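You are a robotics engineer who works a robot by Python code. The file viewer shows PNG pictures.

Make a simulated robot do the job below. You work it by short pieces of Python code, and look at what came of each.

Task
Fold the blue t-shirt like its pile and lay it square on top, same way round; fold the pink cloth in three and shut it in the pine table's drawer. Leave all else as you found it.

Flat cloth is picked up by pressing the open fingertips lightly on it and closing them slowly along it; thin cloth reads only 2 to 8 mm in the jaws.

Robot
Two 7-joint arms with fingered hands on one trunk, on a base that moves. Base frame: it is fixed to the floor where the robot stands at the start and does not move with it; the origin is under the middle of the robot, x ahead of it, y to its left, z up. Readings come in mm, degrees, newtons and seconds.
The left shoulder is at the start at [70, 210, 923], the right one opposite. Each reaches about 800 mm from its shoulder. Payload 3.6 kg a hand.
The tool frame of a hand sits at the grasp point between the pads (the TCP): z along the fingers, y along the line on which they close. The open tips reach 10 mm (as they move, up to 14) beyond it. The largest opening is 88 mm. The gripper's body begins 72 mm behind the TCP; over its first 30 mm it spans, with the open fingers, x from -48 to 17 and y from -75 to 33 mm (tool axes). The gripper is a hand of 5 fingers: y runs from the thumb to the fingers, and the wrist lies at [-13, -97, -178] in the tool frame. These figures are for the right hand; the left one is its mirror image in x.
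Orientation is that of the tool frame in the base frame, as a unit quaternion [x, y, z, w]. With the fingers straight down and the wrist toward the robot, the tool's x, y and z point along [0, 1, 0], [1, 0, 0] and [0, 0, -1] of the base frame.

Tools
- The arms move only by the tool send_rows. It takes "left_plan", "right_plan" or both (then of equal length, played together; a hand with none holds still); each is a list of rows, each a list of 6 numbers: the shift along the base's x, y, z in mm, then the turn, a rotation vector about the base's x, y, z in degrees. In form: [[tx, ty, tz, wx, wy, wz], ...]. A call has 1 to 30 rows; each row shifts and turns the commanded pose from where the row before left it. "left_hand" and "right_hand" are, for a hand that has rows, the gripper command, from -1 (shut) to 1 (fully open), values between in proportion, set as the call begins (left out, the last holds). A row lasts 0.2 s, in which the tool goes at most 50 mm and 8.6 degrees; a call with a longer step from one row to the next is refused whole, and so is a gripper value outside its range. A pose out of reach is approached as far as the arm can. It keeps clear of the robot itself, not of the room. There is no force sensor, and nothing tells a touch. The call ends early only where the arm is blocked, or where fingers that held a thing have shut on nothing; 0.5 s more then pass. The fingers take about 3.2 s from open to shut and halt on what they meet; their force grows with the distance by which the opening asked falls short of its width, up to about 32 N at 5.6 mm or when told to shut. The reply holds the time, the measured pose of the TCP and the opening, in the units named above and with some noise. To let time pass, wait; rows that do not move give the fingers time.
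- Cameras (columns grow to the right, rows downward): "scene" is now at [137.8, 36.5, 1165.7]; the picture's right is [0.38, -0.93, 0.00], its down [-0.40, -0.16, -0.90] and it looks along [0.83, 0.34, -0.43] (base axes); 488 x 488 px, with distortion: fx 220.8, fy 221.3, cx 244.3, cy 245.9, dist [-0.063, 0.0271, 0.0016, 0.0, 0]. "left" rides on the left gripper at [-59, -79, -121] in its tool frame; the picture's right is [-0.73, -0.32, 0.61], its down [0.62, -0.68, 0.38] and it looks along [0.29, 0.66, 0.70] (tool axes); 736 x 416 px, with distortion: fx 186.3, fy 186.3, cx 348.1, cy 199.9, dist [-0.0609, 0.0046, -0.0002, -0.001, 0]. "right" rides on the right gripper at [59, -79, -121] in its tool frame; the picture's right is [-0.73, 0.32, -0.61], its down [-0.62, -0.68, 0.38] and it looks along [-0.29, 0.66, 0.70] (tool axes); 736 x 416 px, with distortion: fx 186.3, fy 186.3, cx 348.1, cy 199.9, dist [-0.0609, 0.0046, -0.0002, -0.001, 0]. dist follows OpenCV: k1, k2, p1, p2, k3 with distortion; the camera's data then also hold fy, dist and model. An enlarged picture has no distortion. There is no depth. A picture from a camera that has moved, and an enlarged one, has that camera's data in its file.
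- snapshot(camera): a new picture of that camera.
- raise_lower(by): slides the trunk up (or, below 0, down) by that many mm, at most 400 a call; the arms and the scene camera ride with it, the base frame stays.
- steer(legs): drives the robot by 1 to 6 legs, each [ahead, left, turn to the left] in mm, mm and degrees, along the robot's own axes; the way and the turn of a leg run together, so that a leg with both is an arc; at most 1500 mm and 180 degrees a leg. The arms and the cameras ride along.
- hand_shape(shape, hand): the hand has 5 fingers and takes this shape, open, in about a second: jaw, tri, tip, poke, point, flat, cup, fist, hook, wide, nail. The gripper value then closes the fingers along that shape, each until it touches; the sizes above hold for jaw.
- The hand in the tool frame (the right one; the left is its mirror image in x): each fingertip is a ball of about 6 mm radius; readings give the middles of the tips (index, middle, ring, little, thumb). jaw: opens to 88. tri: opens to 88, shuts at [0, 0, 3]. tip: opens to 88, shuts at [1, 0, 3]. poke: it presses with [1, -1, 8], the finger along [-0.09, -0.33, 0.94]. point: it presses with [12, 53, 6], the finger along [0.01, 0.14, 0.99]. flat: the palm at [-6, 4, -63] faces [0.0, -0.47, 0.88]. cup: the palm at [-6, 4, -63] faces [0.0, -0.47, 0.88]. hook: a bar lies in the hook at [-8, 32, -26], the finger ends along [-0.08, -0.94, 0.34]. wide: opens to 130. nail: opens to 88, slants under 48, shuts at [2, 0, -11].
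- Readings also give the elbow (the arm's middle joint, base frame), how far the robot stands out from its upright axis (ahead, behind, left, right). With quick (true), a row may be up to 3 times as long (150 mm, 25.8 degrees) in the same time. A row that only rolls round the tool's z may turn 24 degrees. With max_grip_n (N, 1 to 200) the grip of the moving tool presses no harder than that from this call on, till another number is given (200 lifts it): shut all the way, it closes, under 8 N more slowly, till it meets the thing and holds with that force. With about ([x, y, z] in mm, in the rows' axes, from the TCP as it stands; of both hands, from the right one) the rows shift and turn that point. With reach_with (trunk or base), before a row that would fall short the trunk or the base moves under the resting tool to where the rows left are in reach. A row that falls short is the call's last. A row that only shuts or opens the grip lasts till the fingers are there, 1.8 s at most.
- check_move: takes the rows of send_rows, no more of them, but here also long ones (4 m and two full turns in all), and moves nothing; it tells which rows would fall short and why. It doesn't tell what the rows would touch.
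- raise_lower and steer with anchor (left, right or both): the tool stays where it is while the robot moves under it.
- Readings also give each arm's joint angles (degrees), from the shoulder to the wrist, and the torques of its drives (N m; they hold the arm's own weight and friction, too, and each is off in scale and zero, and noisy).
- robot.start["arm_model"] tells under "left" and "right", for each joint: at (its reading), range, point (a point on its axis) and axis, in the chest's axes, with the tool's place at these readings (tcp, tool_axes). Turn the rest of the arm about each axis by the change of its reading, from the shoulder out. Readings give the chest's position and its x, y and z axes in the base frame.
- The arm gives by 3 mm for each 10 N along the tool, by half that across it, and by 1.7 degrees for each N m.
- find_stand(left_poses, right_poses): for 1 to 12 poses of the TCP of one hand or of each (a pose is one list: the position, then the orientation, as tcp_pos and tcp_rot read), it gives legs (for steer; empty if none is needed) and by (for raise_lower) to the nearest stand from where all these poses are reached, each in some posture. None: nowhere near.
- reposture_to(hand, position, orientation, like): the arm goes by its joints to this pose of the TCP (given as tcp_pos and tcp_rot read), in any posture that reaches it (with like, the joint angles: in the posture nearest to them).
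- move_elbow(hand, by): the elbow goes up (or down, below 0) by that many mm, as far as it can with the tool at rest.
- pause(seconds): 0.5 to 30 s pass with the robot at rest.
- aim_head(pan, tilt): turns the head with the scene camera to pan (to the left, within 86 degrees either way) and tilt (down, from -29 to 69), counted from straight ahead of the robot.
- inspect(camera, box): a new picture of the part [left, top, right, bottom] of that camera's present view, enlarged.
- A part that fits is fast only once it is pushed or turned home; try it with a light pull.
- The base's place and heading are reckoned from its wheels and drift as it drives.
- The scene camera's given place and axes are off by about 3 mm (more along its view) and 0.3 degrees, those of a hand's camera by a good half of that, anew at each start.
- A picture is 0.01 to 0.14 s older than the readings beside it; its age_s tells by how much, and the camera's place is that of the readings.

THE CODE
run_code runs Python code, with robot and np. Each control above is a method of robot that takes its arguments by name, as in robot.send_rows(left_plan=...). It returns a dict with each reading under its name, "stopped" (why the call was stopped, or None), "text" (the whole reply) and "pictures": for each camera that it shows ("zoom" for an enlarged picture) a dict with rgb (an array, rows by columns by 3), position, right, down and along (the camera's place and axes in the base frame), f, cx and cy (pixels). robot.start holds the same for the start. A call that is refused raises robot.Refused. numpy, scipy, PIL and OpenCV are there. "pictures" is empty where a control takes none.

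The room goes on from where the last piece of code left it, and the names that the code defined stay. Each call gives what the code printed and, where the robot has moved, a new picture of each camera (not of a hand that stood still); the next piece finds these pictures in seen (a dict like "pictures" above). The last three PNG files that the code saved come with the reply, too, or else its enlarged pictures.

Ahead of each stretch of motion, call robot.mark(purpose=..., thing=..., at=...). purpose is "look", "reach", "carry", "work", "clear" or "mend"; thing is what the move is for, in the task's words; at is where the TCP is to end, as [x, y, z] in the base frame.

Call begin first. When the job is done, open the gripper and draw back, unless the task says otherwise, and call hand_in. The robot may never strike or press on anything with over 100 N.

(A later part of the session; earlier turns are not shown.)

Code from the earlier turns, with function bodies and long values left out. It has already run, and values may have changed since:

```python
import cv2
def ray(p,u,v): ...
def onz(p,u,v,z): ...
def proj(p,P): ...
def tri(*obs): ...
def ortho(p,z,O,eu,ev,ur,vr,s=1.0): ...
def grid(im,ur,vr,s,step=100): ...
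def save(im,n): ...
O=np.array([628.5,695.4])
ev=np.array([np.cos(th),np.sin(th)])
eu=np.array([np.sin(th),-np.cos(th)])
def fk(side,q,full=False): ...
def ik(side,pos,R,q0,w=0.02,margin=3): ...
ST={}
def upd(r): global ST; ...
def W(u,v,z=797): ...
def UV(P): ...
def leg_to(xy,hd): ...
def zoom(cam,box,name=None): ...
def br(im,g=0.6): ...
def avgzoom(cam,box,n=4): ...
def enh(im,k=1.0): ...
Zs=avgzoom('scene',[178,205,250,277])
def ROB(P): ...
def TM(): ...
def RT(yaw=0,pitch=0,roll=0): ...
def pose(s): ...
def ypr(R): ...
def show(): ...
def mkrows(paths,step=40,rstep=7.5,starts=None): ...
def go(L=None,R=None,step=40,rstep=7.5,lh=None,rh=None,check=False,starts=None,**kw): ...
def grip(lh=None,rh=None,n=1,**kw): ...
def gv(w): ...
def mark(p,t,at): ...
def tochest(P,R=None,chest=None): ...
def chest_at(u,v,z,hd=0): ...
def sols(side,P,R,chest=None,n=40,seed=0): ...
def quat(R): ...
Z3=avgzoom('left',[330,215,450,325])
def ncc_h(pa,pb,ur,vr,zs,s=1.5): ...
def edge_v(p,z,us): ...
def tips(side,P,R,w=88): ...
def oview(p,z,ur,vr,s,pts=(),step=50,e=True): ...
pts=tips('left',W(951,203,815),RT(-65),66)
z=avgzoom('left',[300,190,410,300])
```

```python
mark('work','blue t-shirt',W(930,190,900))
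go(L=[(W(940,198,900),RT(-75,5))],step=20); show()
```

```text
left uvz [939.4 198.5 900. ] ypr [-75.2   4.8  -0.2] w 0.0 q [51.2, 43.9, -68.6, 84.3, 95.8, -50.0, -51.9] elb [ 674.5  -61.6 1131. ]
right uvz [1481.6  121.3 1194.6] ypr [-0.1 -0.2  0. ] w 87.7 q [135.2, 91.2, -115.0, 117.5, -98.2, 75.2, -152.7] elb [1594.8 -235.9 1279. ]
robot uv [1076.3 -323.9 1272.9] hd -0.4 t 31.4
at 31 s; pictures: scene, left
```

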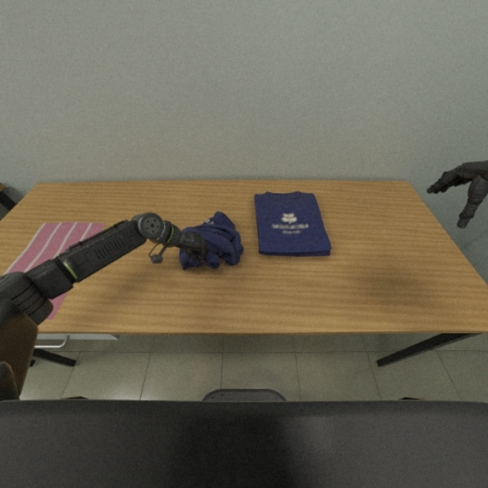

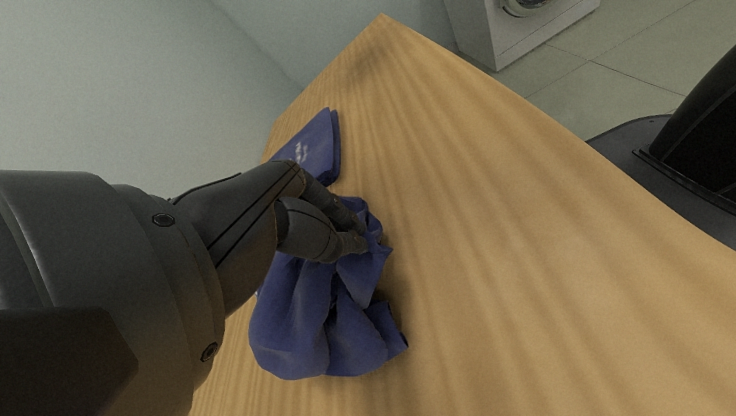

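```python
mark('work','blue t-shirt',W(900,220,1720))
path=[(W(920,210,1200),RT(-65,20)),(W(900,220,1590),RT(-55,55))]
r=go(L=path,check=True)
if 'every row' in r['text']:
    go(L=path,step=35)
    upd(robot.raise_lower(by=125)); upd(robot.aim_head(pan=5,tilt=28)); show()
```

```text
18 rows: every row is in reach
left fingertips at the last pose, as now bent (base frame): [[1150.0, -79.0, 1590.0], [1160.0, -67.0, 1590.0], [1163.0, -52.0, 1589.0], [1163.0, -36.0, 1596.0], [1147.0, -69.0, 1581.0]]
left uvz [ 899.3  220.4 1714.4] ypr [-55.   55.1   0.1] w 0.0 q [106.8, 42.4, -42.0, 71.5, 110.6, -60.7, -13.8] elb [ 675.   -31.9 1487. ]
right uvz [1481.1  121.3 1319.4] ypr [-0.1 -0.2  0. ] w 87.7 q [134.0, 91.3, -113.8, 117.6, -98.1, 75.2, -152.6] elb [1594.8 -235.9 1403. ]
robot uv [1076.3 -323.9 1397.5] hd -0.4 t 39.8
at 40 s; pictures: scene, right, left
```

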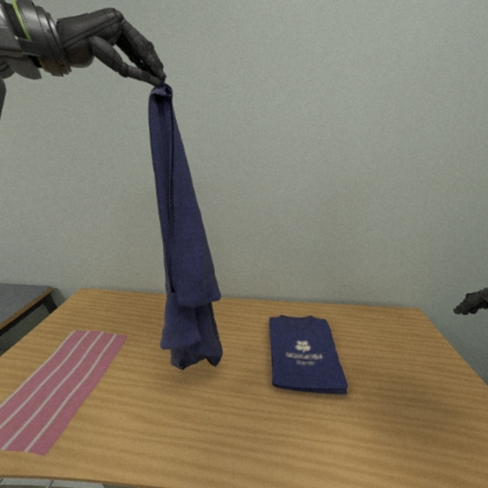

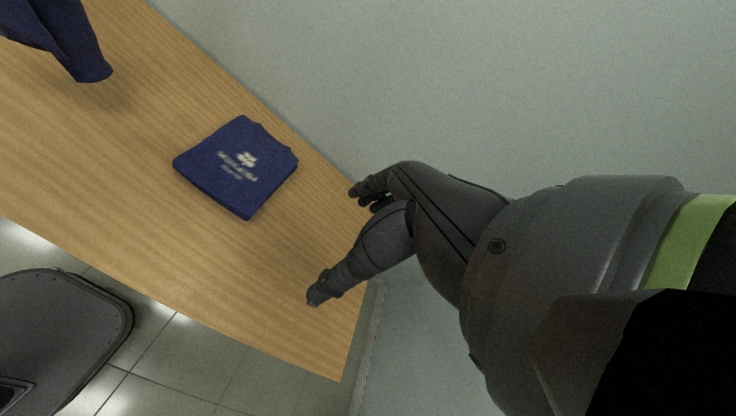

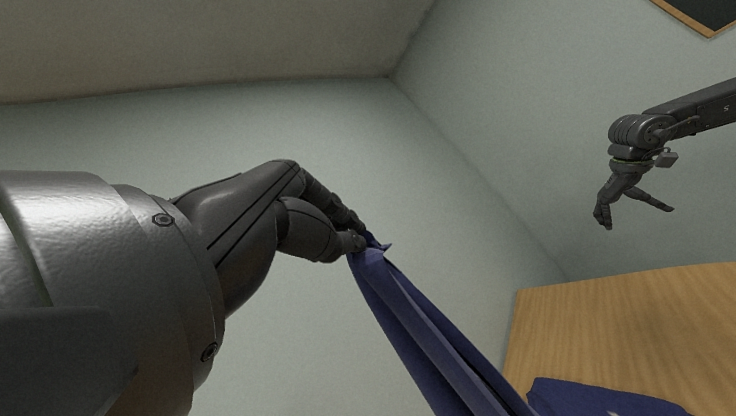

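```python
P4=dict(seen)
Za=avgzoom('scene',[105,70,245,230]); Zb=avgzoom('scene',[125,215,265,375]); Zc=avgzoom('right',[0,0,130,100])
save(enh(Za['rgb'],2),'a.png');save(enh(Zb['rgb'],2),'b.png');save(enh(Zc['rgb'],1.5),'c.png')
```

```text
at 41 s; pictures: a.png, b.png, c.png
```

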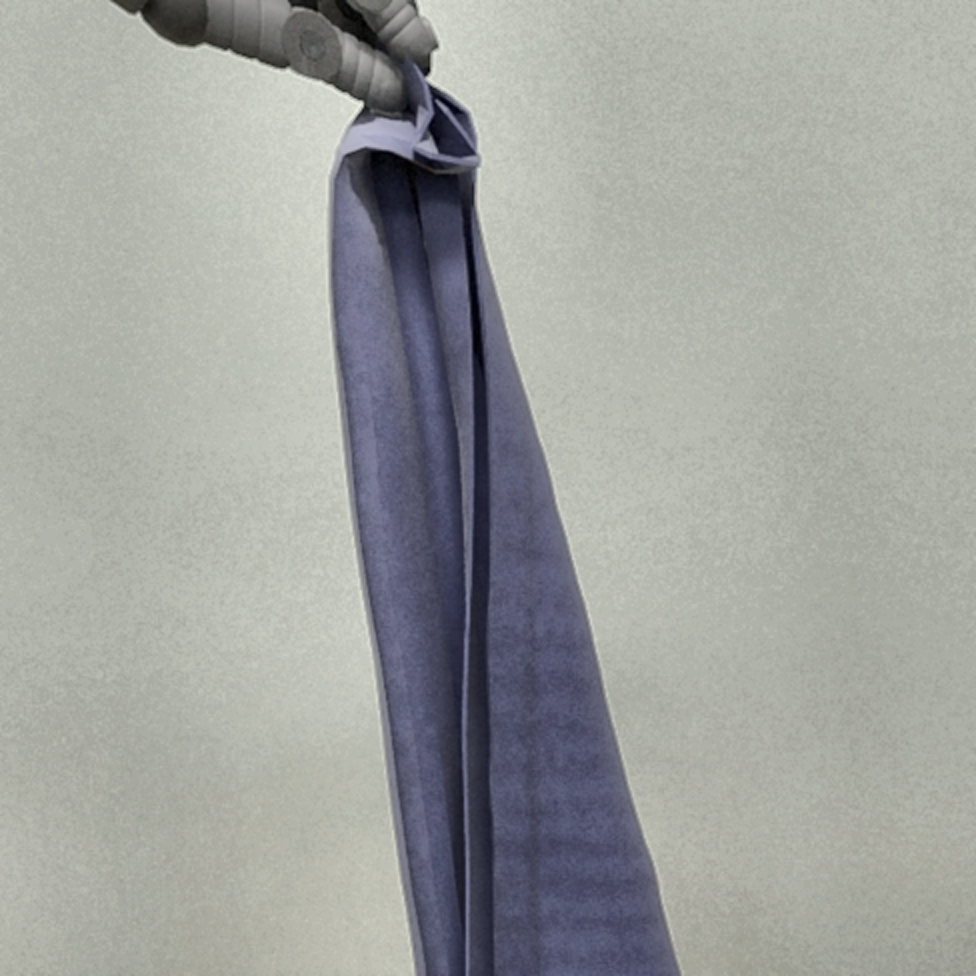

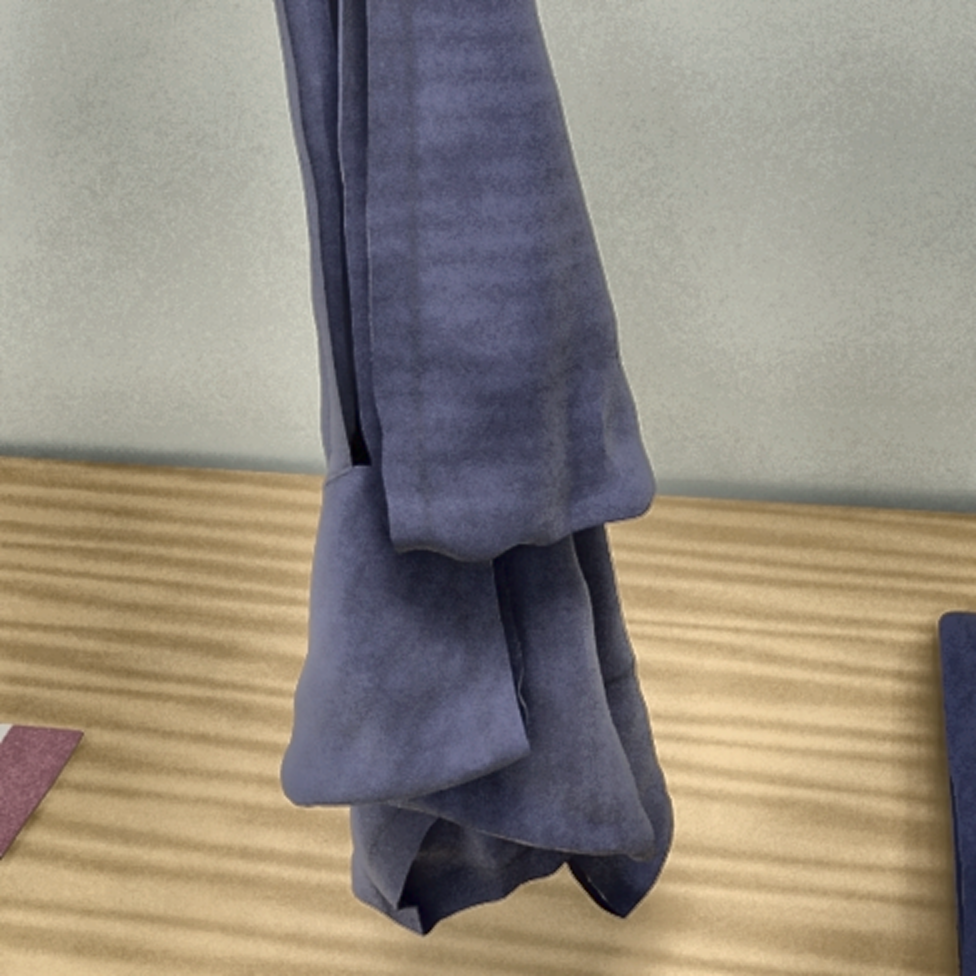

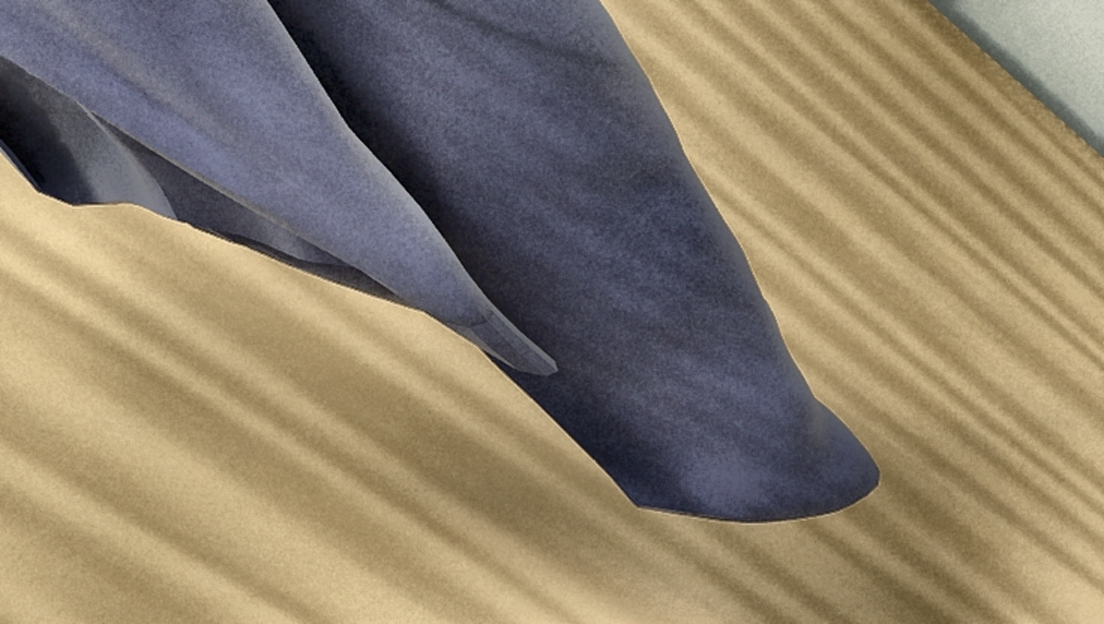

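```python
def onv(p,a,b,v):
    o,w=ray(p,a,b); o_=UV(o); w_=np.array([w[:2]@eu,w[:2]@ev,w[2]]); return o_+w_*(v-o_[1])/w_[1]
for v in (140,170,200,230):
    print(v,'H2',onv(Zb,395/2,548/2,v),'fold',onv(Zb,652/2,505/2,v),'sleeve',onv(Zb,528/2,750/2,v),onv(Zb,290/2,795/2,v),'grip',onv(Za,415/2,80/2,v))
print(UV(tri((Zb,650/2,858/2),(Zc,555/1.5,372/1.5))[0]),UV(tri((Zb,625/2,917/2),(Zc,878/1.5,480/1.5))[0]))
def Rzy(z,y):
    z=np.array(z,float);z/=np.linalg.norm(z);y=np.array(y,float);y-=z*(y@z);y/=np.linalg.norm(y)
    return TM()@np.stack([np.cross(y,z),y,z],1)
for nm,P,R in [('up-left',W(900,170,1190),Rzy([-.7,0,.7],[0,1,0])),('up',W(900,170,1190),Rzy([-.2,0,1],[0,1,0])),('pre',W(1080,120,1130),Rzy([-.9,0,.4],[0,1,0])),('fin',W(1100,100,1250),RT(60,60))]:
    print(nm)
    for q in sols('right',P,R,n=10): print(q,'elbow',fk('right',q,True)[2][3])
```

```text
140 H2 [ 909.   140.  1320.6] fold [ 998.   140.  1346.1] sleeve [ 945.4  140.  1224.3] [ 847.8  140.  1188.5] grip [ 940.7  140.  1691.6]
170 H2 [ 893.9  170.  1291.1] fold [ 991.2  170.  1319. ] sleeve [ 933.8  170.  1185.8] [ 827.1  170.  1146.6] grip [ 928.6  170.  1696.7]
200 H2 [ 878.9  200.  1261.6] fold [ 984.5  200.  1291.9] sleeve [ 922.1  200.  1147.4] [ 806.3  200.  1104.8] grip [ 916.5  200.  1701.8]
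230 H2 [ 863.8  230.  1232.1] fold [ 977.7  230.  1264.8] sleeve [ 910.4  230.  1108.9] [ 785.6  230.  1063. ] grip [ 904.4  230.  1707. ]
[ 961.8  242.5 1017.9] [931.2 309.5 914.3]
up-left
[  39.7   -1.1  -82.8   59.8 -116.4  -56.1  -84.7] elbow [ 266.9 -176.5 -232.6]
[ 33.5  -2.6 -71.5  59.8  49.5  50.5  99.9] elbow [ 244.6 -170.  -249. ]
[ 12.6 -21.8 -22.9  59.8 150.1 -45.2 -40.7] elbow [ 156.1  -87.  -267.6]
up
pre
[ 22.8  36.2 -67.9  93.7  44.   37.2  97.2] elbow [ 180.6 -371.1 -238.5]
[ -5.9   3.3 -12.8  93.8 123.6 -42.9 -11.3] elbow [  65.2 -222.4 -307.9]
[  35.8   38.6  -86.3   93.7 -118.5  -46.   -92.8] elbow [ 220.7 -380.4 -207.9]
fin
[  26.    53.6  -48.8  130.9 -148.7    2.3 -156.8] elbow [ 173.1 -445.3 -171.3]
[ 26.3  53.7 -49.3 130.9  24.8  -2.1  29.8] elbow [ 173.7 -445.8 -170.3]
[ 22.2  51.4 -44.3 130.9  65.3  -4.9 -12.2] elbow [ 166.  -438.5 -184.2]
at 41 s; pictures: none, as the robot has not moved
```

```python
mark('reach','blue t-shirt',W(880,210,1260))
r=upd(robot.steer(legs=[leg_to(W(860,-324),20.5)],anchor='left')); show()
P5={'scene':robot.snapshot(camera='scene')['pictures']['scene']}
print(proj(P5['scene'],[W(880,210,1260),W(900,220,1714),W(930,300,914)]))
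c=proj(P5['scene'],W(900,210,1200))[0]
Zd=avgzoom('scene',[c[0]-75,c[1]-75,c[0]+75,c[1]+75]); save(enh(Zd['rgb'],2),'a.png')
```

```text
left uvz [ 899.   221.2 1714.7] ypr [-54.6  55.1   0. ] w 0.0 q [113.1, 22.5, -56.2, 75.8, 88.8, -44.0, 12.0] elb [ 552.9    4.1 1527. ]
right uvz [1261.6  124.5 1319.3] ypr [ 0.3 -0.1 -0.1] w 87.7 q [134.1, 91.2, -113.7, 117.5, -98.0, 75.4, -152.7] elb [1377.5 -231.6 1403. ]
robot uv [ 859.4 -324.7 1396.7] hd 0.2 t 45.9
[[271.1 309. ]
 [301.3  71.5]
 [279.3 365.1]]
at 46 s; pictures: scene, right, a.png
```

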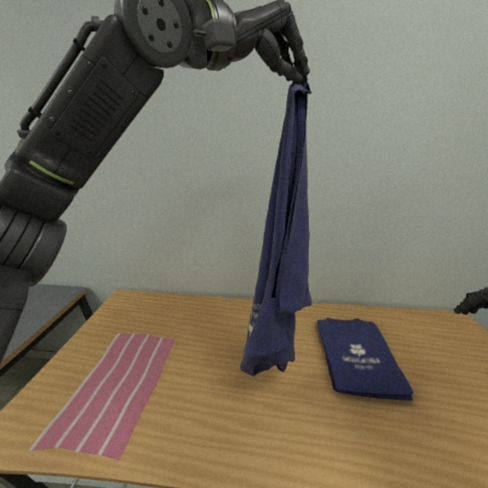

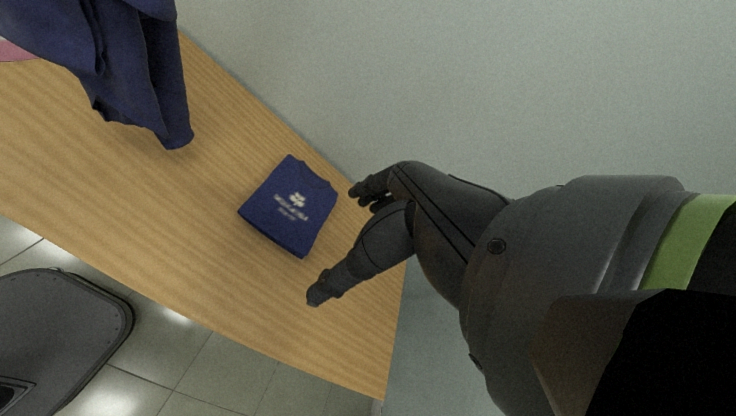

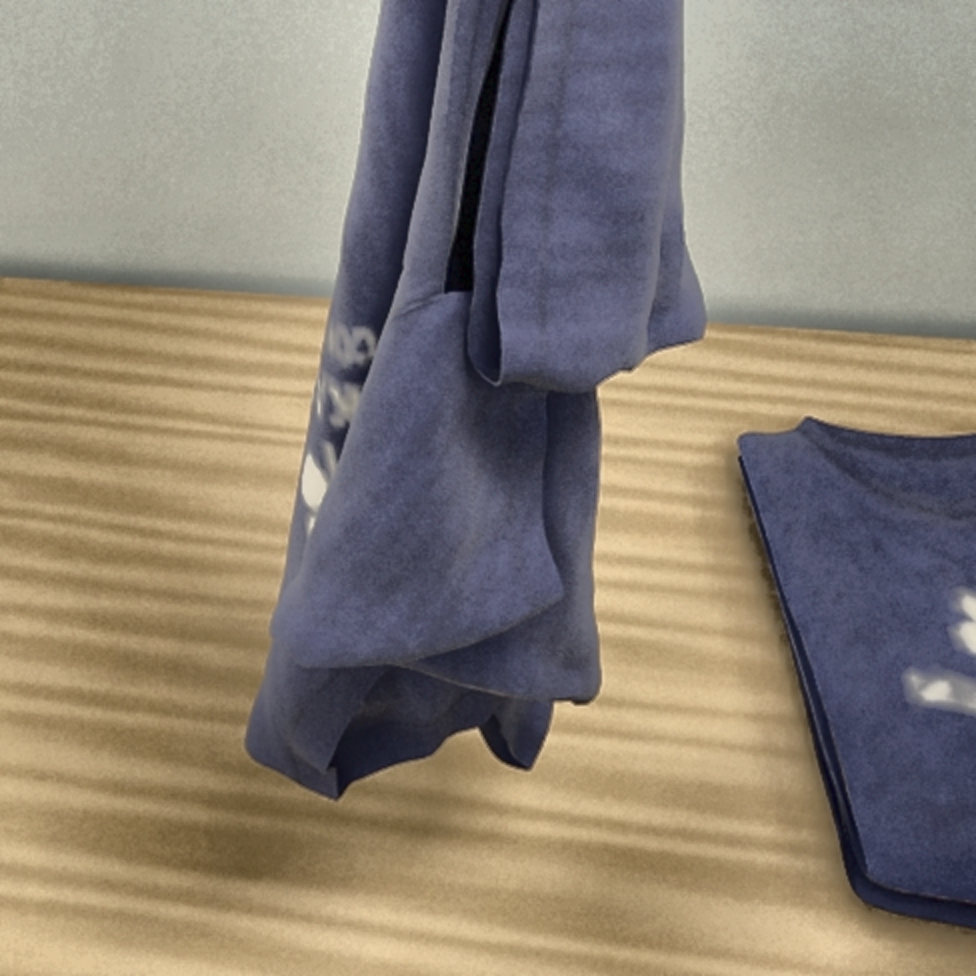

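```python
for nm,a,b in [('H2',(395,548),(500,385)),('seam low',(480,561),(578,391)),('kink',(572,532),(640,362)),('fold',(648,512),(703,335)),('sleeve c',(528,750),(562,597)),('armpit',(355,465),(445,292)),('collar',(650,858),(597,698)),('far sleeve',(625,917),(530,768)),('x',(425,934),(338,797))]:
    X,e=tri((Zb,a[0]/2,a[1]/2),(Zd,b[0]/2,b[1]/2)); print(nm,UV(X),e)
Ze=avgzoom('right',[0,0,230,160]); save(enh(Ze['rgb'],2),'a.png')
Zf=avgzoom('scene',[250,65,335,150]); save(enh(Zf['rgb'],2),'b.png')
```

```text
H2 [ 896.1  165.4 1295. ] [0.5, 0.5]
seam low [ 923.7  175.  1283.3] [0.8, 0.8]
kink [ 950.1  206.  1270.1] [0.0, 0.0]
fold [ 976.7  226.5 1265.1] [0.8, 0.8]
sleeve c [ 929.4  181.3 1171.8] [0.3, 0.3]
armpit [ 877.1  184.7 1316.2] [0.4, 0.4]
collar [ 963.8  236.8 1030.2] [2.4, 2.4]
far sleeve [941.6 257.3 944.7] [0.5, 0.5]
x [846.2 217.7 975.2] [1.6, 1.6]
at 46 s; pictures: a.png, b.png
```

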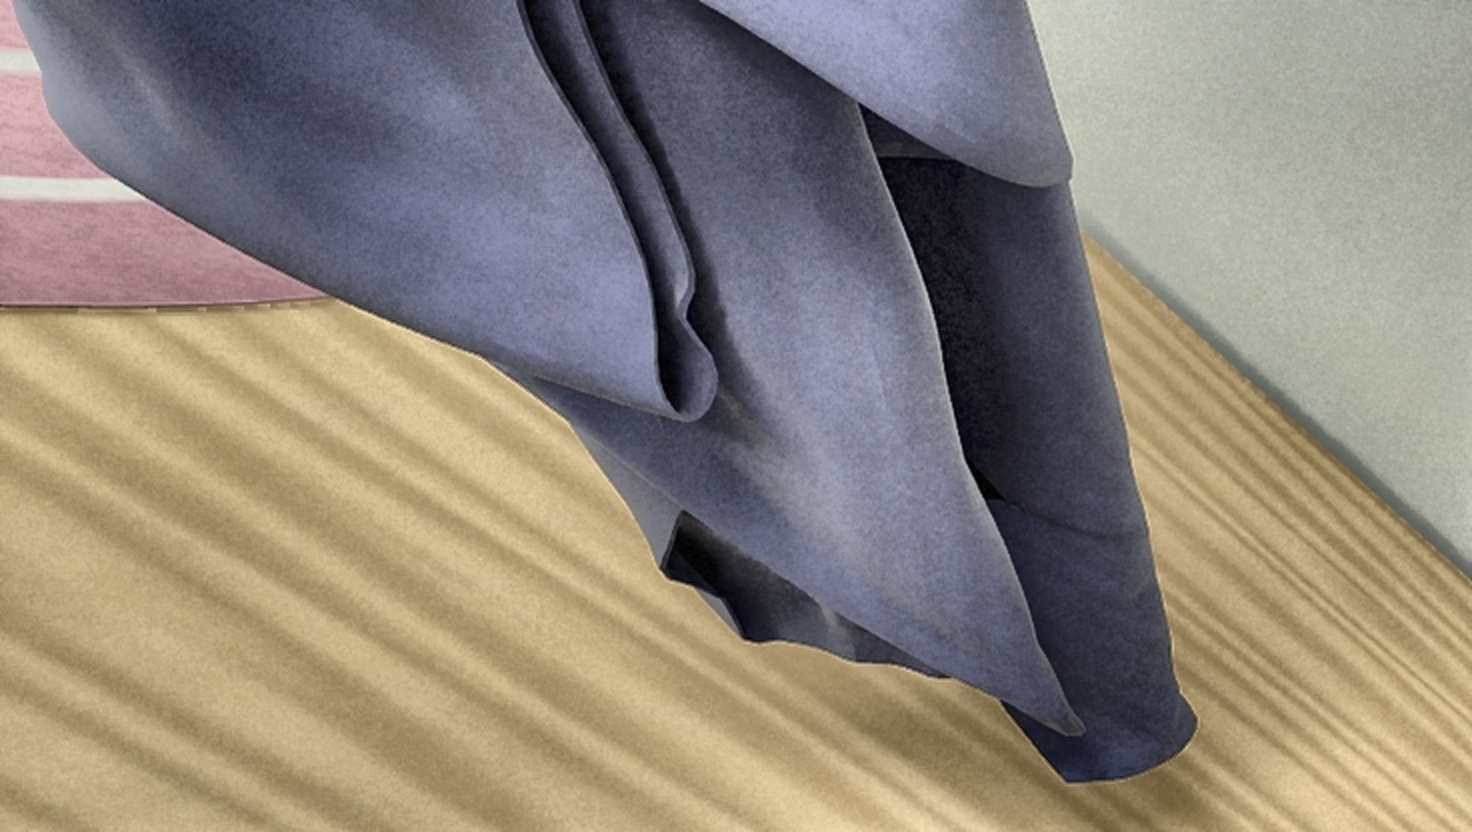

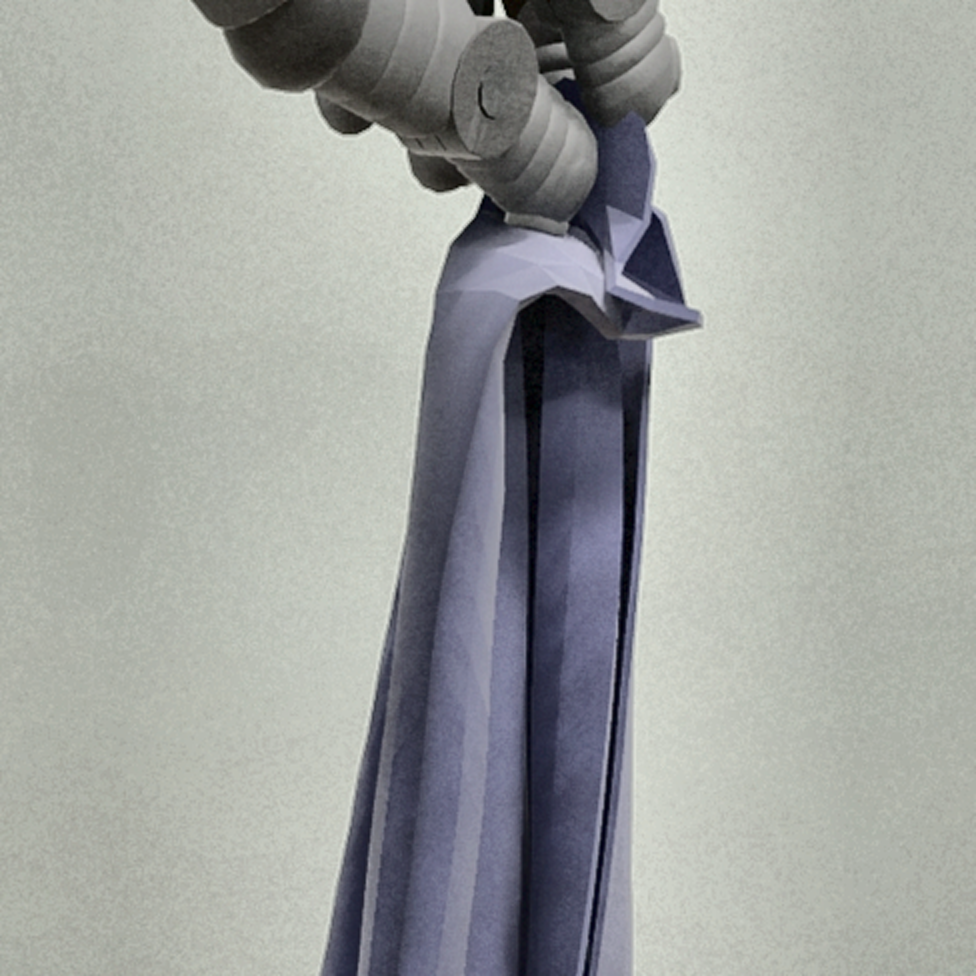

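```python
def HS(az,dn=0):
    "right handshake grip: tool z at azimuth az (deg left of +v), dn deg downward; thumb on the left"
    a=np.radians(az); d=np.radians(dn)
    return Rzy([-np.sin(a)*np.cos(d),np.cos(a)*np.cos(d),-np.sin(d)],[np.cos(a),np.sin(a),0])
pl,Rl=pose('left')
for yaw in (5,20,35):
    go(L=[(pl,RT(yaw,55))],check=True)
for nm,P,R in [('grasp',W(945,200,1312),HS(30,10)),('grasp',W(945,200,1312),HS(40,30)),('pre',W(1000,110,1320),HS(35,15)),('fin',W(1080,100,1250),RT(20,40))]:
    print(nm)
    for q in sols('right',P,R,n=10): print(q,'elbow',fk('right',q,True)[2][3])
```

```text
8 rows: every row is in reach
left fingertips at the last pose, as now bent (base frame): [[1157.0, -71.0, 1716.0], [1152.0, -57.0, 1716.0], [1138.0, -48.0, 1713.0], [1126.0, -39.0, 1720.0], [1148.0, -69.0, 1707.0]]
10 rows: every row is in reach
left fingertips at the last pose, as now bent (base frame): [[1157.0, -69.0, 1716.0], [1149.0, -57.0, 1716.0], [1133.0, -52.0, 1713.0], [1120.0, -46.0, 1721.0], [1148.0, -69.0, 1707.0]]
12 rows: left hand would fall short: row 12 (row 12: the arm would meet the robot's body; short by 0.0 mm and 6.0 degrees; no clear posture reaches the last pose from here; it does with the base 0.0 mm ahead and -100.0 to the left; it does with the tool turned by [5.0, -11.0, -9.0] degrees about the base axes; with reach_with the robot looks for a place from which the rows are in reach)
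left fingertips at the last pose, as now bent (base frame): [[1157.0, -67.0, 1716.0], [1146.0, -58.0, 1716.0], [1130.0, -56.0, 1713.0], [1115.0, -55.0, 1720.0], [1148.0, -70.0, 1707.0]]
grasp
[ 10.8  -6.9 -24.6 133.7 -35.8 -69.1 101.4] elbow [ 151.5 -162.3 -292.4]
grasp
[ 139.5   20.4 -144.1  134.    32.7  -66.7 -153.5] elbow [ 275.9 -303.3  208.1]
[ 130.1   30.3 -133.6  134.1 -148.2   74.    14.2] elbow [ 291.5 -348.5  162.2]
pre
fin
at 46 s; pictures: scene
```

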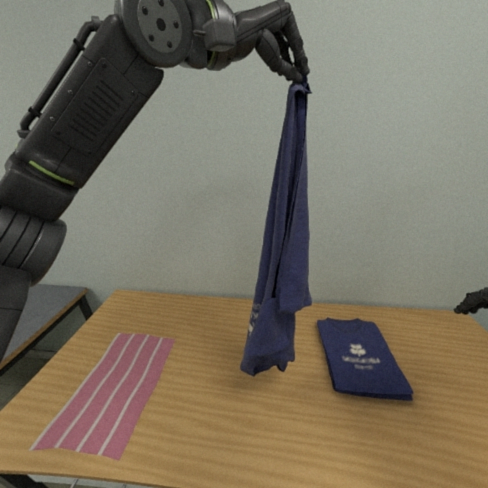

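```python
go(L=[(W(880,345,1660),RT(15,55))],check=True)
for nm,P,R in [('grasp',W(930,340,1258),HS(35,10)),('grasp',W(930,340,1258),HS(35,25)),('pre',W(990,240,1280),HS(35,15)),('pre',W(1030,240,1280),HS(45,15)),('fin',W(1080,250,1250),RT(20,40))]:
    print(nm)
    for q in sols('right',P,R,n=14): print(q,'elbow',fk('right',q,True)[2][3])
```

```text
10 rows: every row is in reach
left fingertips at the last pose, as now bent (base frame): [[1266.0, -9.0, 1661.0], [1259.0, 4.0, 1661.0], [1244.0, 11.0, 1658.0], [1231.0, 17.0, 1666.0], [1257.0, -8.0, 1652.0]]
grasp
[ 28.    3.  -24.7 100.  -26.6 -52.1 118.9] elbow [ 236.1 -215.2 -258.2]
[ 100.1   24.5 -125.7  100.     2.8  -72.3 -154.7] elbow [ 355.3 -317.7   34.4]
[ 29.4   5.8 -27.7 100.1 153.8  53.7 -57.4] elbow [ 241.6 -229.2 -253.9]
grasp
[ 105.6   24.3 -124.1  100.1 -158.8   66.9    8.2] elbow [ 351.1 -316.    62.4]
[ 34.4   2.4 -25.3 100.1 -18.4 -69.2 105.3] elbow [ 263.8 -211.7 -237.9]
[ 114.4   17.2 -137.   100.1   25.2  -62.4 -160.2] elbow [ 348.8 -283.7  104.5]
[ 31.3  -5.7 -17.7 100.1 157.9  66.1 -83.9] elbow [ 250.2 -172.2 -245.3]
pre
[ 14.3   3.7 -14.9 128.3 -16.3 -66.5  98.1] elbow [ 171.5 -223.7 -290. ]
pre
[ 16.1  29.  -14.2 128.3   6.8 -59.3 108. ] elbow [ 171.1 -354.1 -253.1]
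[ 106.2   59.  -126.4  128.3   -6.8  -59.3 -169.9] elbow [ 243.8 -462.7   33.1]
fin
[ 37.6  65.1 -42.5 120.1  21.5 -32.8  51.5] elbow [ 175.  -481.6 -103.6]
[  29.7   60.2  -31.6  120.1 -153.2   35.4 -138.9] elbow [ 171.8 -470.3 -131.6]
[ 25.3  55.8 -24.7 120.1  30.2 -37.9  33.5] elbow [ 170.  -458.6 -153.7]
at 46 s; pictures: scene
```

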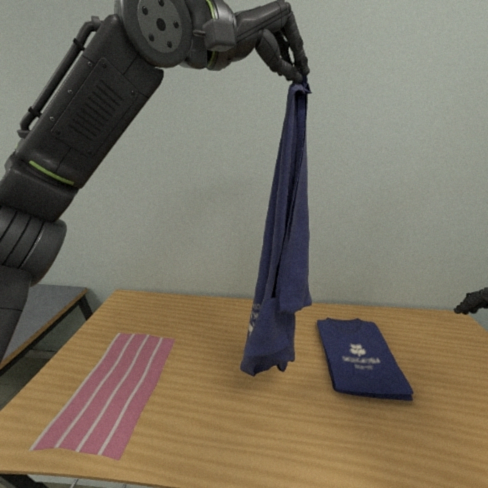

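```python
mark('work','blue t-shirt',W(880,345,1660))
go(L=[(W(880,345,1660),RT(15,55))],step=14,rstep=6)
mark('reach','blue t-shirt',W(930,340,1258))
upd(robot.reposture_to(hand='right',position=[float(x) for x in W(1050,235,1275)],orientation=quat(HS(45,15)),like=[16,33,-14,128,7,-57,105]))
show()
```

```text
left uvz [ 879.7  344.1 1659.9] ypr [14.7 54.9  0.3] w 0.0 q [123.2, -2.8, -84.9, 53.6, 28.9, -77.7, 68.6] elb [ 692.7   -4.4 1567. ]
right uvz [1050.   235.  1274.7] ypr [-45.   -0.3  75. ] w 87.7 q [29.4, 58.4, -38.3, 129.2, 1.7, -53.5, 144.2] elb [1321.  -148.5 1255. ]
robot uv [ 859.5 -324.8 1397.2] hd 0.2 t 55.8
at 56 s; pictures: scene, right, left
```

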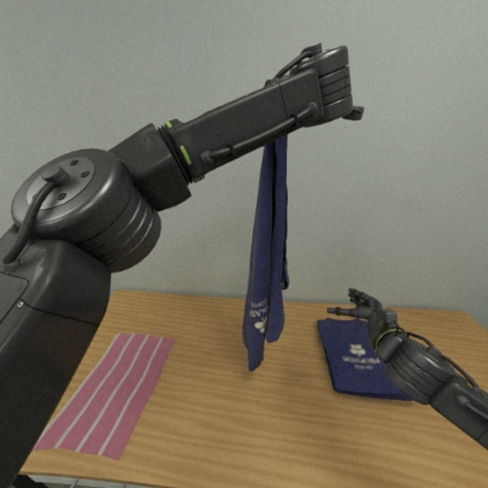

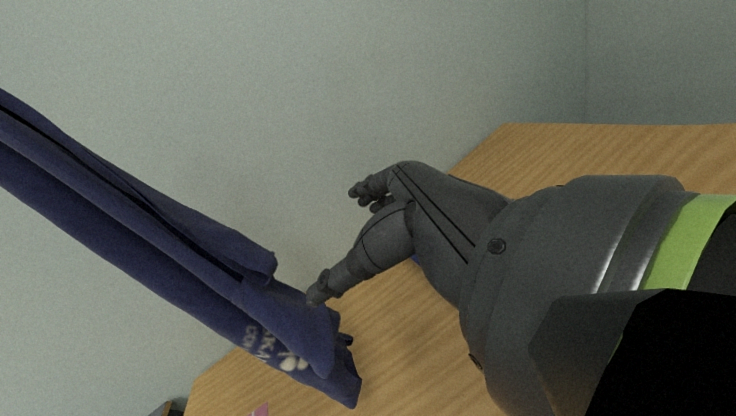

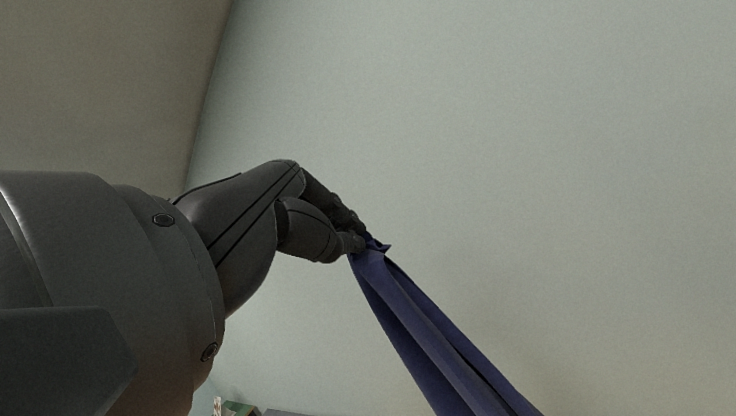

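```python
Za=avgzoom('scene',[240,235,325,320]); Zb=avgzoom('right',[200,215,330,325])
save(enh(Za['rgb'],2),'a.png');save(enh(Zb['rgb'],2),'b.png')
```

```text
at 56 s; pictures: a.png, b.png
```

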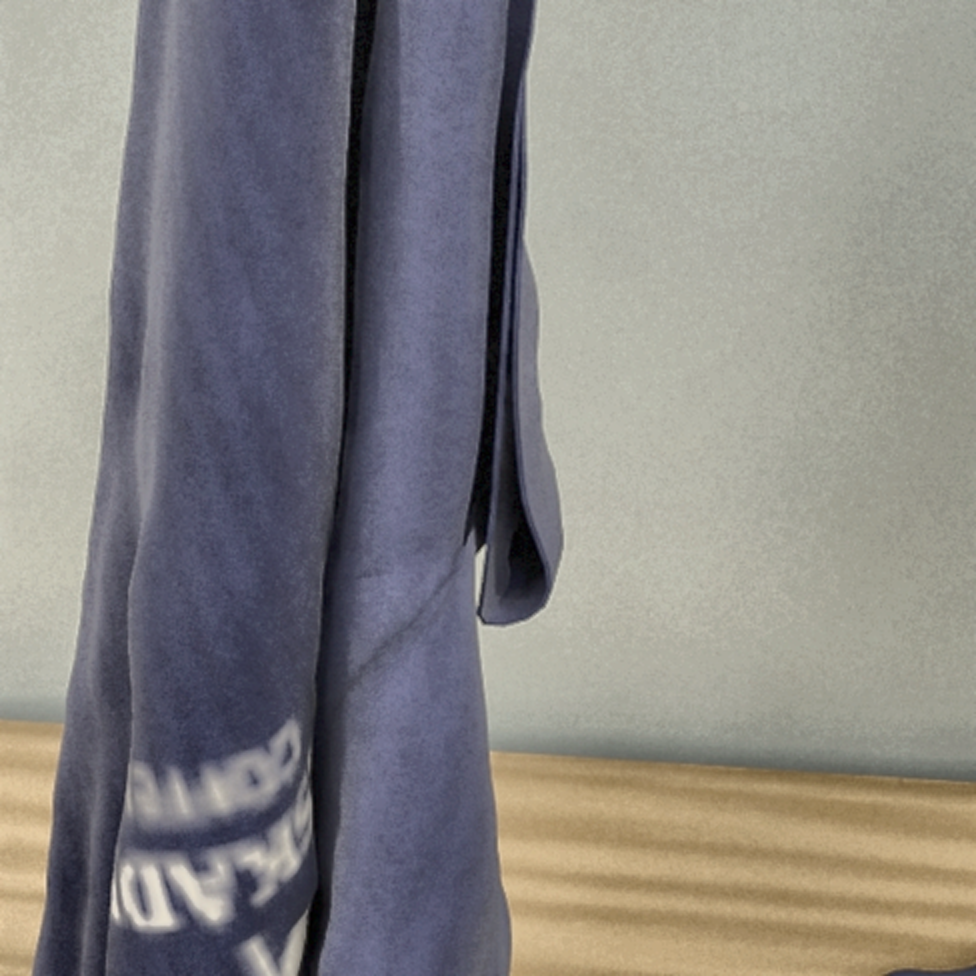

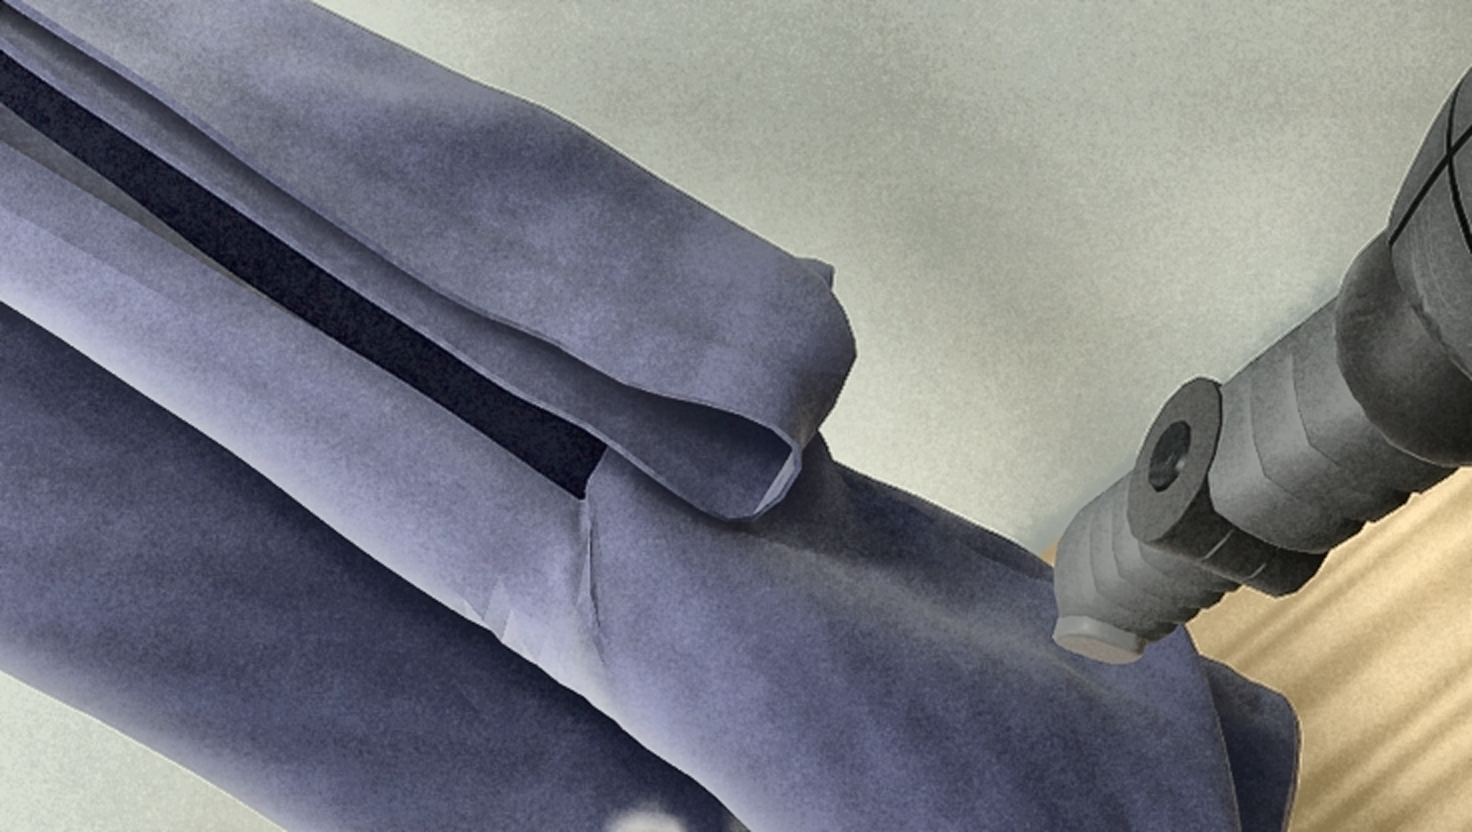

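```python
for nm,a,b in [('inner',(482,622),(725,518)),('bottom',(520,621),(772,505)),('outer',(548,598),(795,445)),('armpit',(467,535),(583,498)),('outer2',(520,500),(630,386)),('far',(562,545),(856,352))]:
    X,e=tri((Za,a[0]/2,a[1]/2),(Zb,b[0]/2,b[1]/2)); print(nm,UV(X),e)
def epi(pa,a,pb,pts,k=2):
    "point on ray of pa(a) meeting polyline pts in pb"
    o,w=ray(pa,a[0]/k,a[1]/k); ts=np.arange(100,1400,0.5); uv=proj(pb,o+ts[:,None]*w)*k
    pts=np.array(pts,float); dense=np.vstack([np.linspace(pts[i],pts[i+1],200) for i in range(len(pts)-1)])
    d=np.linalg.norm(uv[:,None]-dense[None],axis=2).min(1); i=d.argmin(); return UV(o+ts[i]*w),round(d[i],1)
inner=[(0,45),(300,245),(450,355),(600,435),(725,518)]; outer=[(50,0),(330,225),(460,305),(630,386),(750,415)]
for a in [(487,540),(491,470),(497,400),(503,300)]: print('inner',epi(Za,a,Zb,inner))
for a in [(540,555),(520,500),(514,440),(515,350)]: print('outer',epi(Za,a,Zb,outer))
for a in [(470,500),(478,440),(484,350)]: print('roll',epi(Za,a,Zb,[(0,105),(250,285),(420,385),(583,498)]))
```

```text
inner [ 914.6  314.8 1236.7] [0.7, 0.7]
bottom [ 923.4  313.7 1235.8] [1.5, 1.5]
outer [ 930.6  320.6 1238.2] [1.4, 1.4]
armpit [ 908.2  311.8 1262.3] [1.8, 1.8]
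outer2 [ 921.4  322.2 1267.2] [0.7, 0.7]
far [ 936.7  349.4 1230.9] [3.0, 3.0]
inner (array([ 914. ,  317.1, 1259.3]), np.float64(0.3))
inner (array([ 913.3,  317. , 1280.2]), np.float64(0.2))
inner (array([ 913. ,  317. , 1300.4]), np.float64(0.7))
inner (array([ 912.5,  320.5, 1326.1]), np.float64(1.1))
outer (array([ 927.6,  320.6, 1253. ]), np.float64(0.2))
outer (array([ 921.4,  320.9, 1269. ]), np.float64(0.8))
outer (array([ 918.5,  321.7, 1286. ]), np.float64(0.4))
outer (array([ 916.6,  322. , 1311.4]), np.float64(0.6))
roll (array([ 908.4,  311.4, 1275.2]), np.float64(0.4))
roll (array([ 909. ,  312.3, 1292. ]), np.float64(0.7))
roll (array([ 908.4,  312.8, 1317. ]), np.float64(0.5))
at 56 s; pictures: none, as the robot has not moved
```

```python
mark('reach','blue t-shirt',W(930,343,1258))
path=[(W(940,295,1260),HS(30,10)),(W(931,318,1258),HS(30,10)),(W(929,343,1258),HS(30,10))]
r=go(R=path,check=True)
if 'every row' in r['text']:
    go(R=path,step=[15,9,7],rh=gv(40)); show()
    Za=avgzoom('scene',[240,235,325,320],2); Zb=avgzoom('right',[290,190,410,290],2)
    save(enh(Za['rgb'],2),'a.png');save(enh(Zb['rgb'],2),'b.png')
```

```text
6 rows: every row is in reach
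right fingertips at the last pose, as now bent (base frame): [[1315.0, -84.0, 1263.0], [1315.0, -85.0, 1249.0], [1311.0, -90.0, 1236.0], [1298.0, -102.0, 1226.0], [1237.0, -22.0, 1258.0]]
left uvz [ 878.7  344.3 1659.8] ypr [14.8 54.8  0.2] w 0.0 q [123.3, -2.9, -84.9, 53.6, 28.9, -77.8, 68.6] elb [ 692.7   -4.4 1567. ]
right uvz [ 928.1  343.4 1258.4] ypr [-60.    0.3  80. ] w 39.4 q [36.4, 12.8, -39.9, 98.9, -29.5, -63.6, 138.2] elb [1118.9  -58.  1166. ]
robot uv [ 859.5 -324.8 1396.9] hd 0.2 t 59.3
at 60 s; pictures: scene, right, a.png, b.png
```

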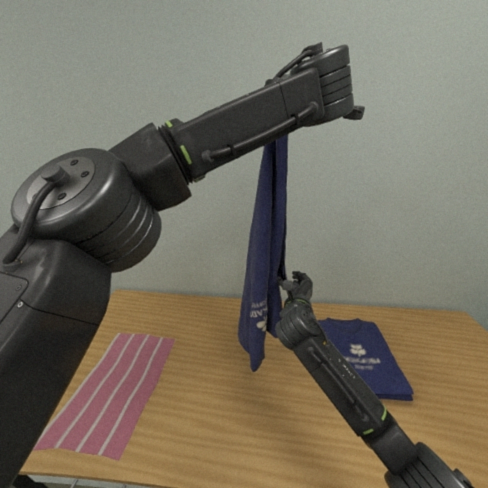

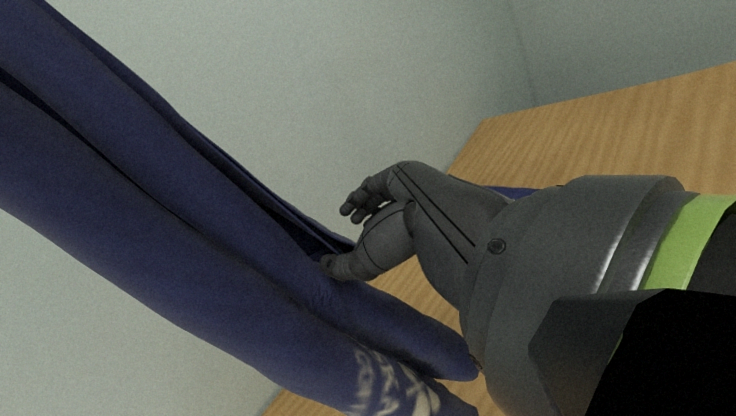

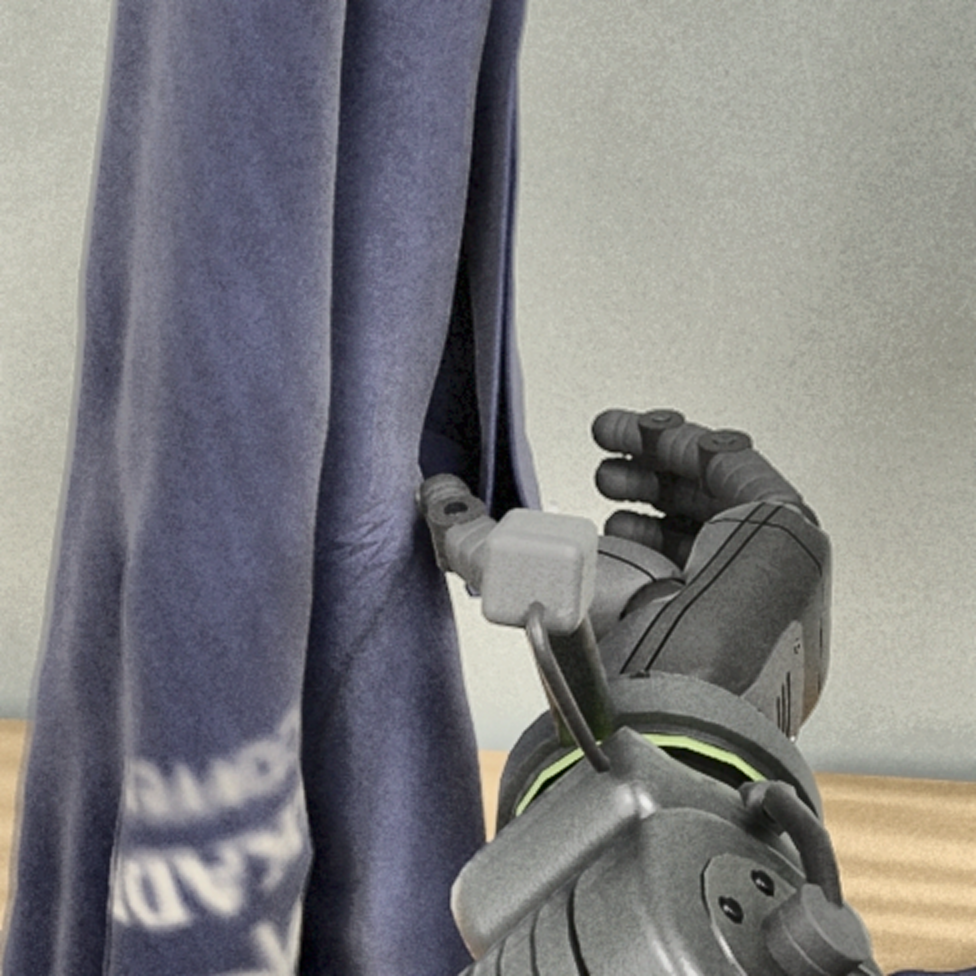

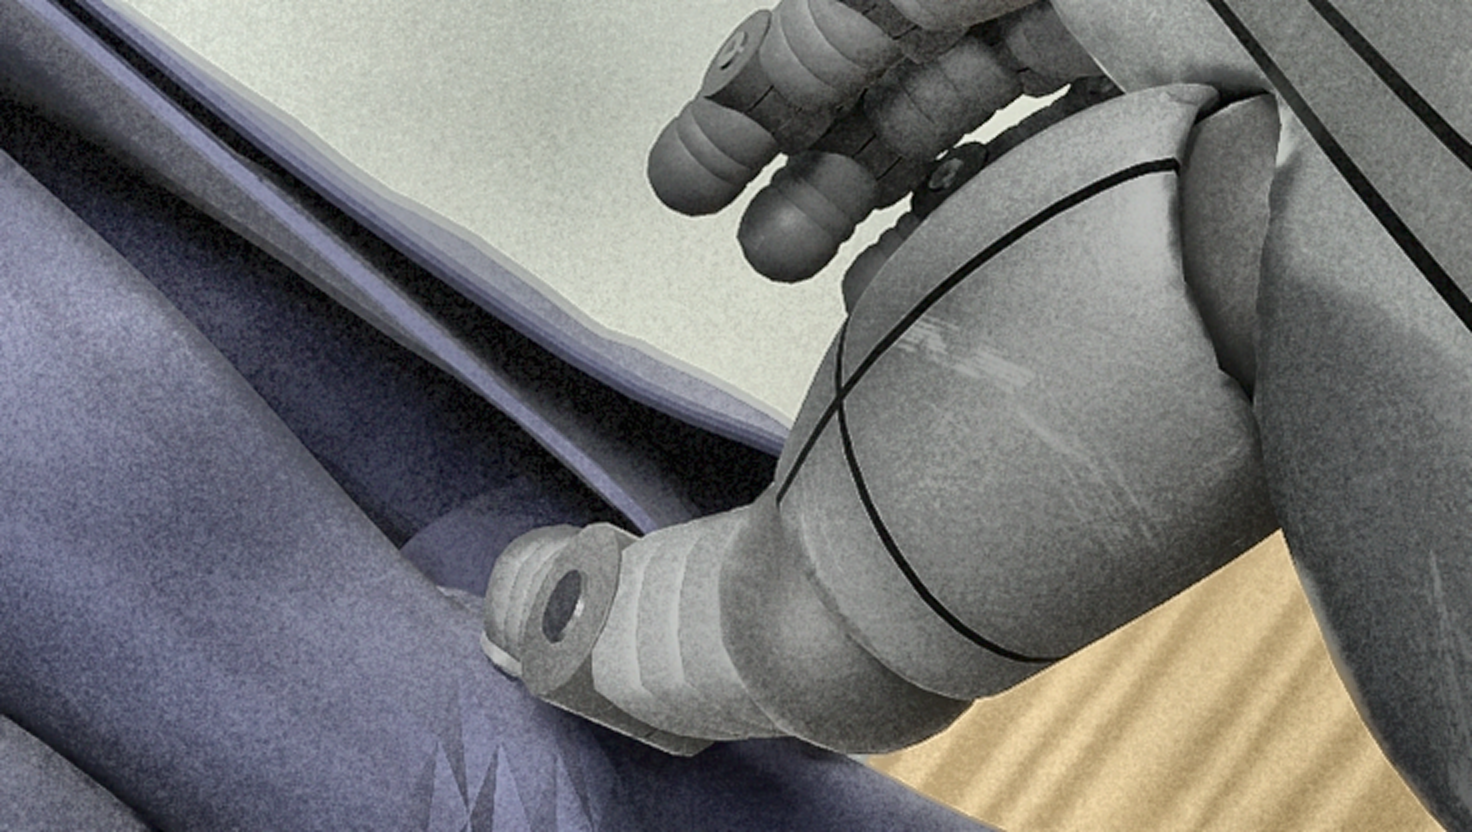

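```python
Za=zoom('scene',[240,235,325,320]); Zb=zoom('right',[290,190,410,290])
save(enh(Za['rgb'],2),'a.png');save(enh(Zb['rgb'],2),'b.png')
inner=[(60,0),(270,195),(480,385),(660,530)]; outer=[(130,0),(400,225),(600,360),(780,450)]
for a in [(487,490),(490,420),(495,330)]: print('inner',epi(Za,a,Zb,inner))
for a in [(527,480),(512,400),(510,330)]: print('outer',epi(Za,a,Zb,outer))
p,R=pose('right'); print(UV(p+np.array(ST['right_fingertips'])@R.T))
```

```text
inner (array([ 914.7,  342.2, 1255.9]), np.float64(0.3))
inner (array([ 913.8,  343.7, 1276.2]), np.float64(0.4))
inner (array([ 914.1,  354. , 1296.3]), np.float64(0.6))
outer (array([ 929.5,  379.9, 1232.6]), np.float64(0.1))
outer (array([ 927.7,  415.1, 1234.5]), np.float64(0.1))
outer (array([ 922. ,  388.6, 1274.6]), np.float64(0.2))
[[ 948.1  359.6 1262.2]
 [ 950.3  357.7 1248.9]
 [ 954.   353.7 1235.8]
 [ 960.8  344.  1225.1]
 [ 904.8  332.8 1257.3]]
at 62 s; pictures: a.png, b.png
```

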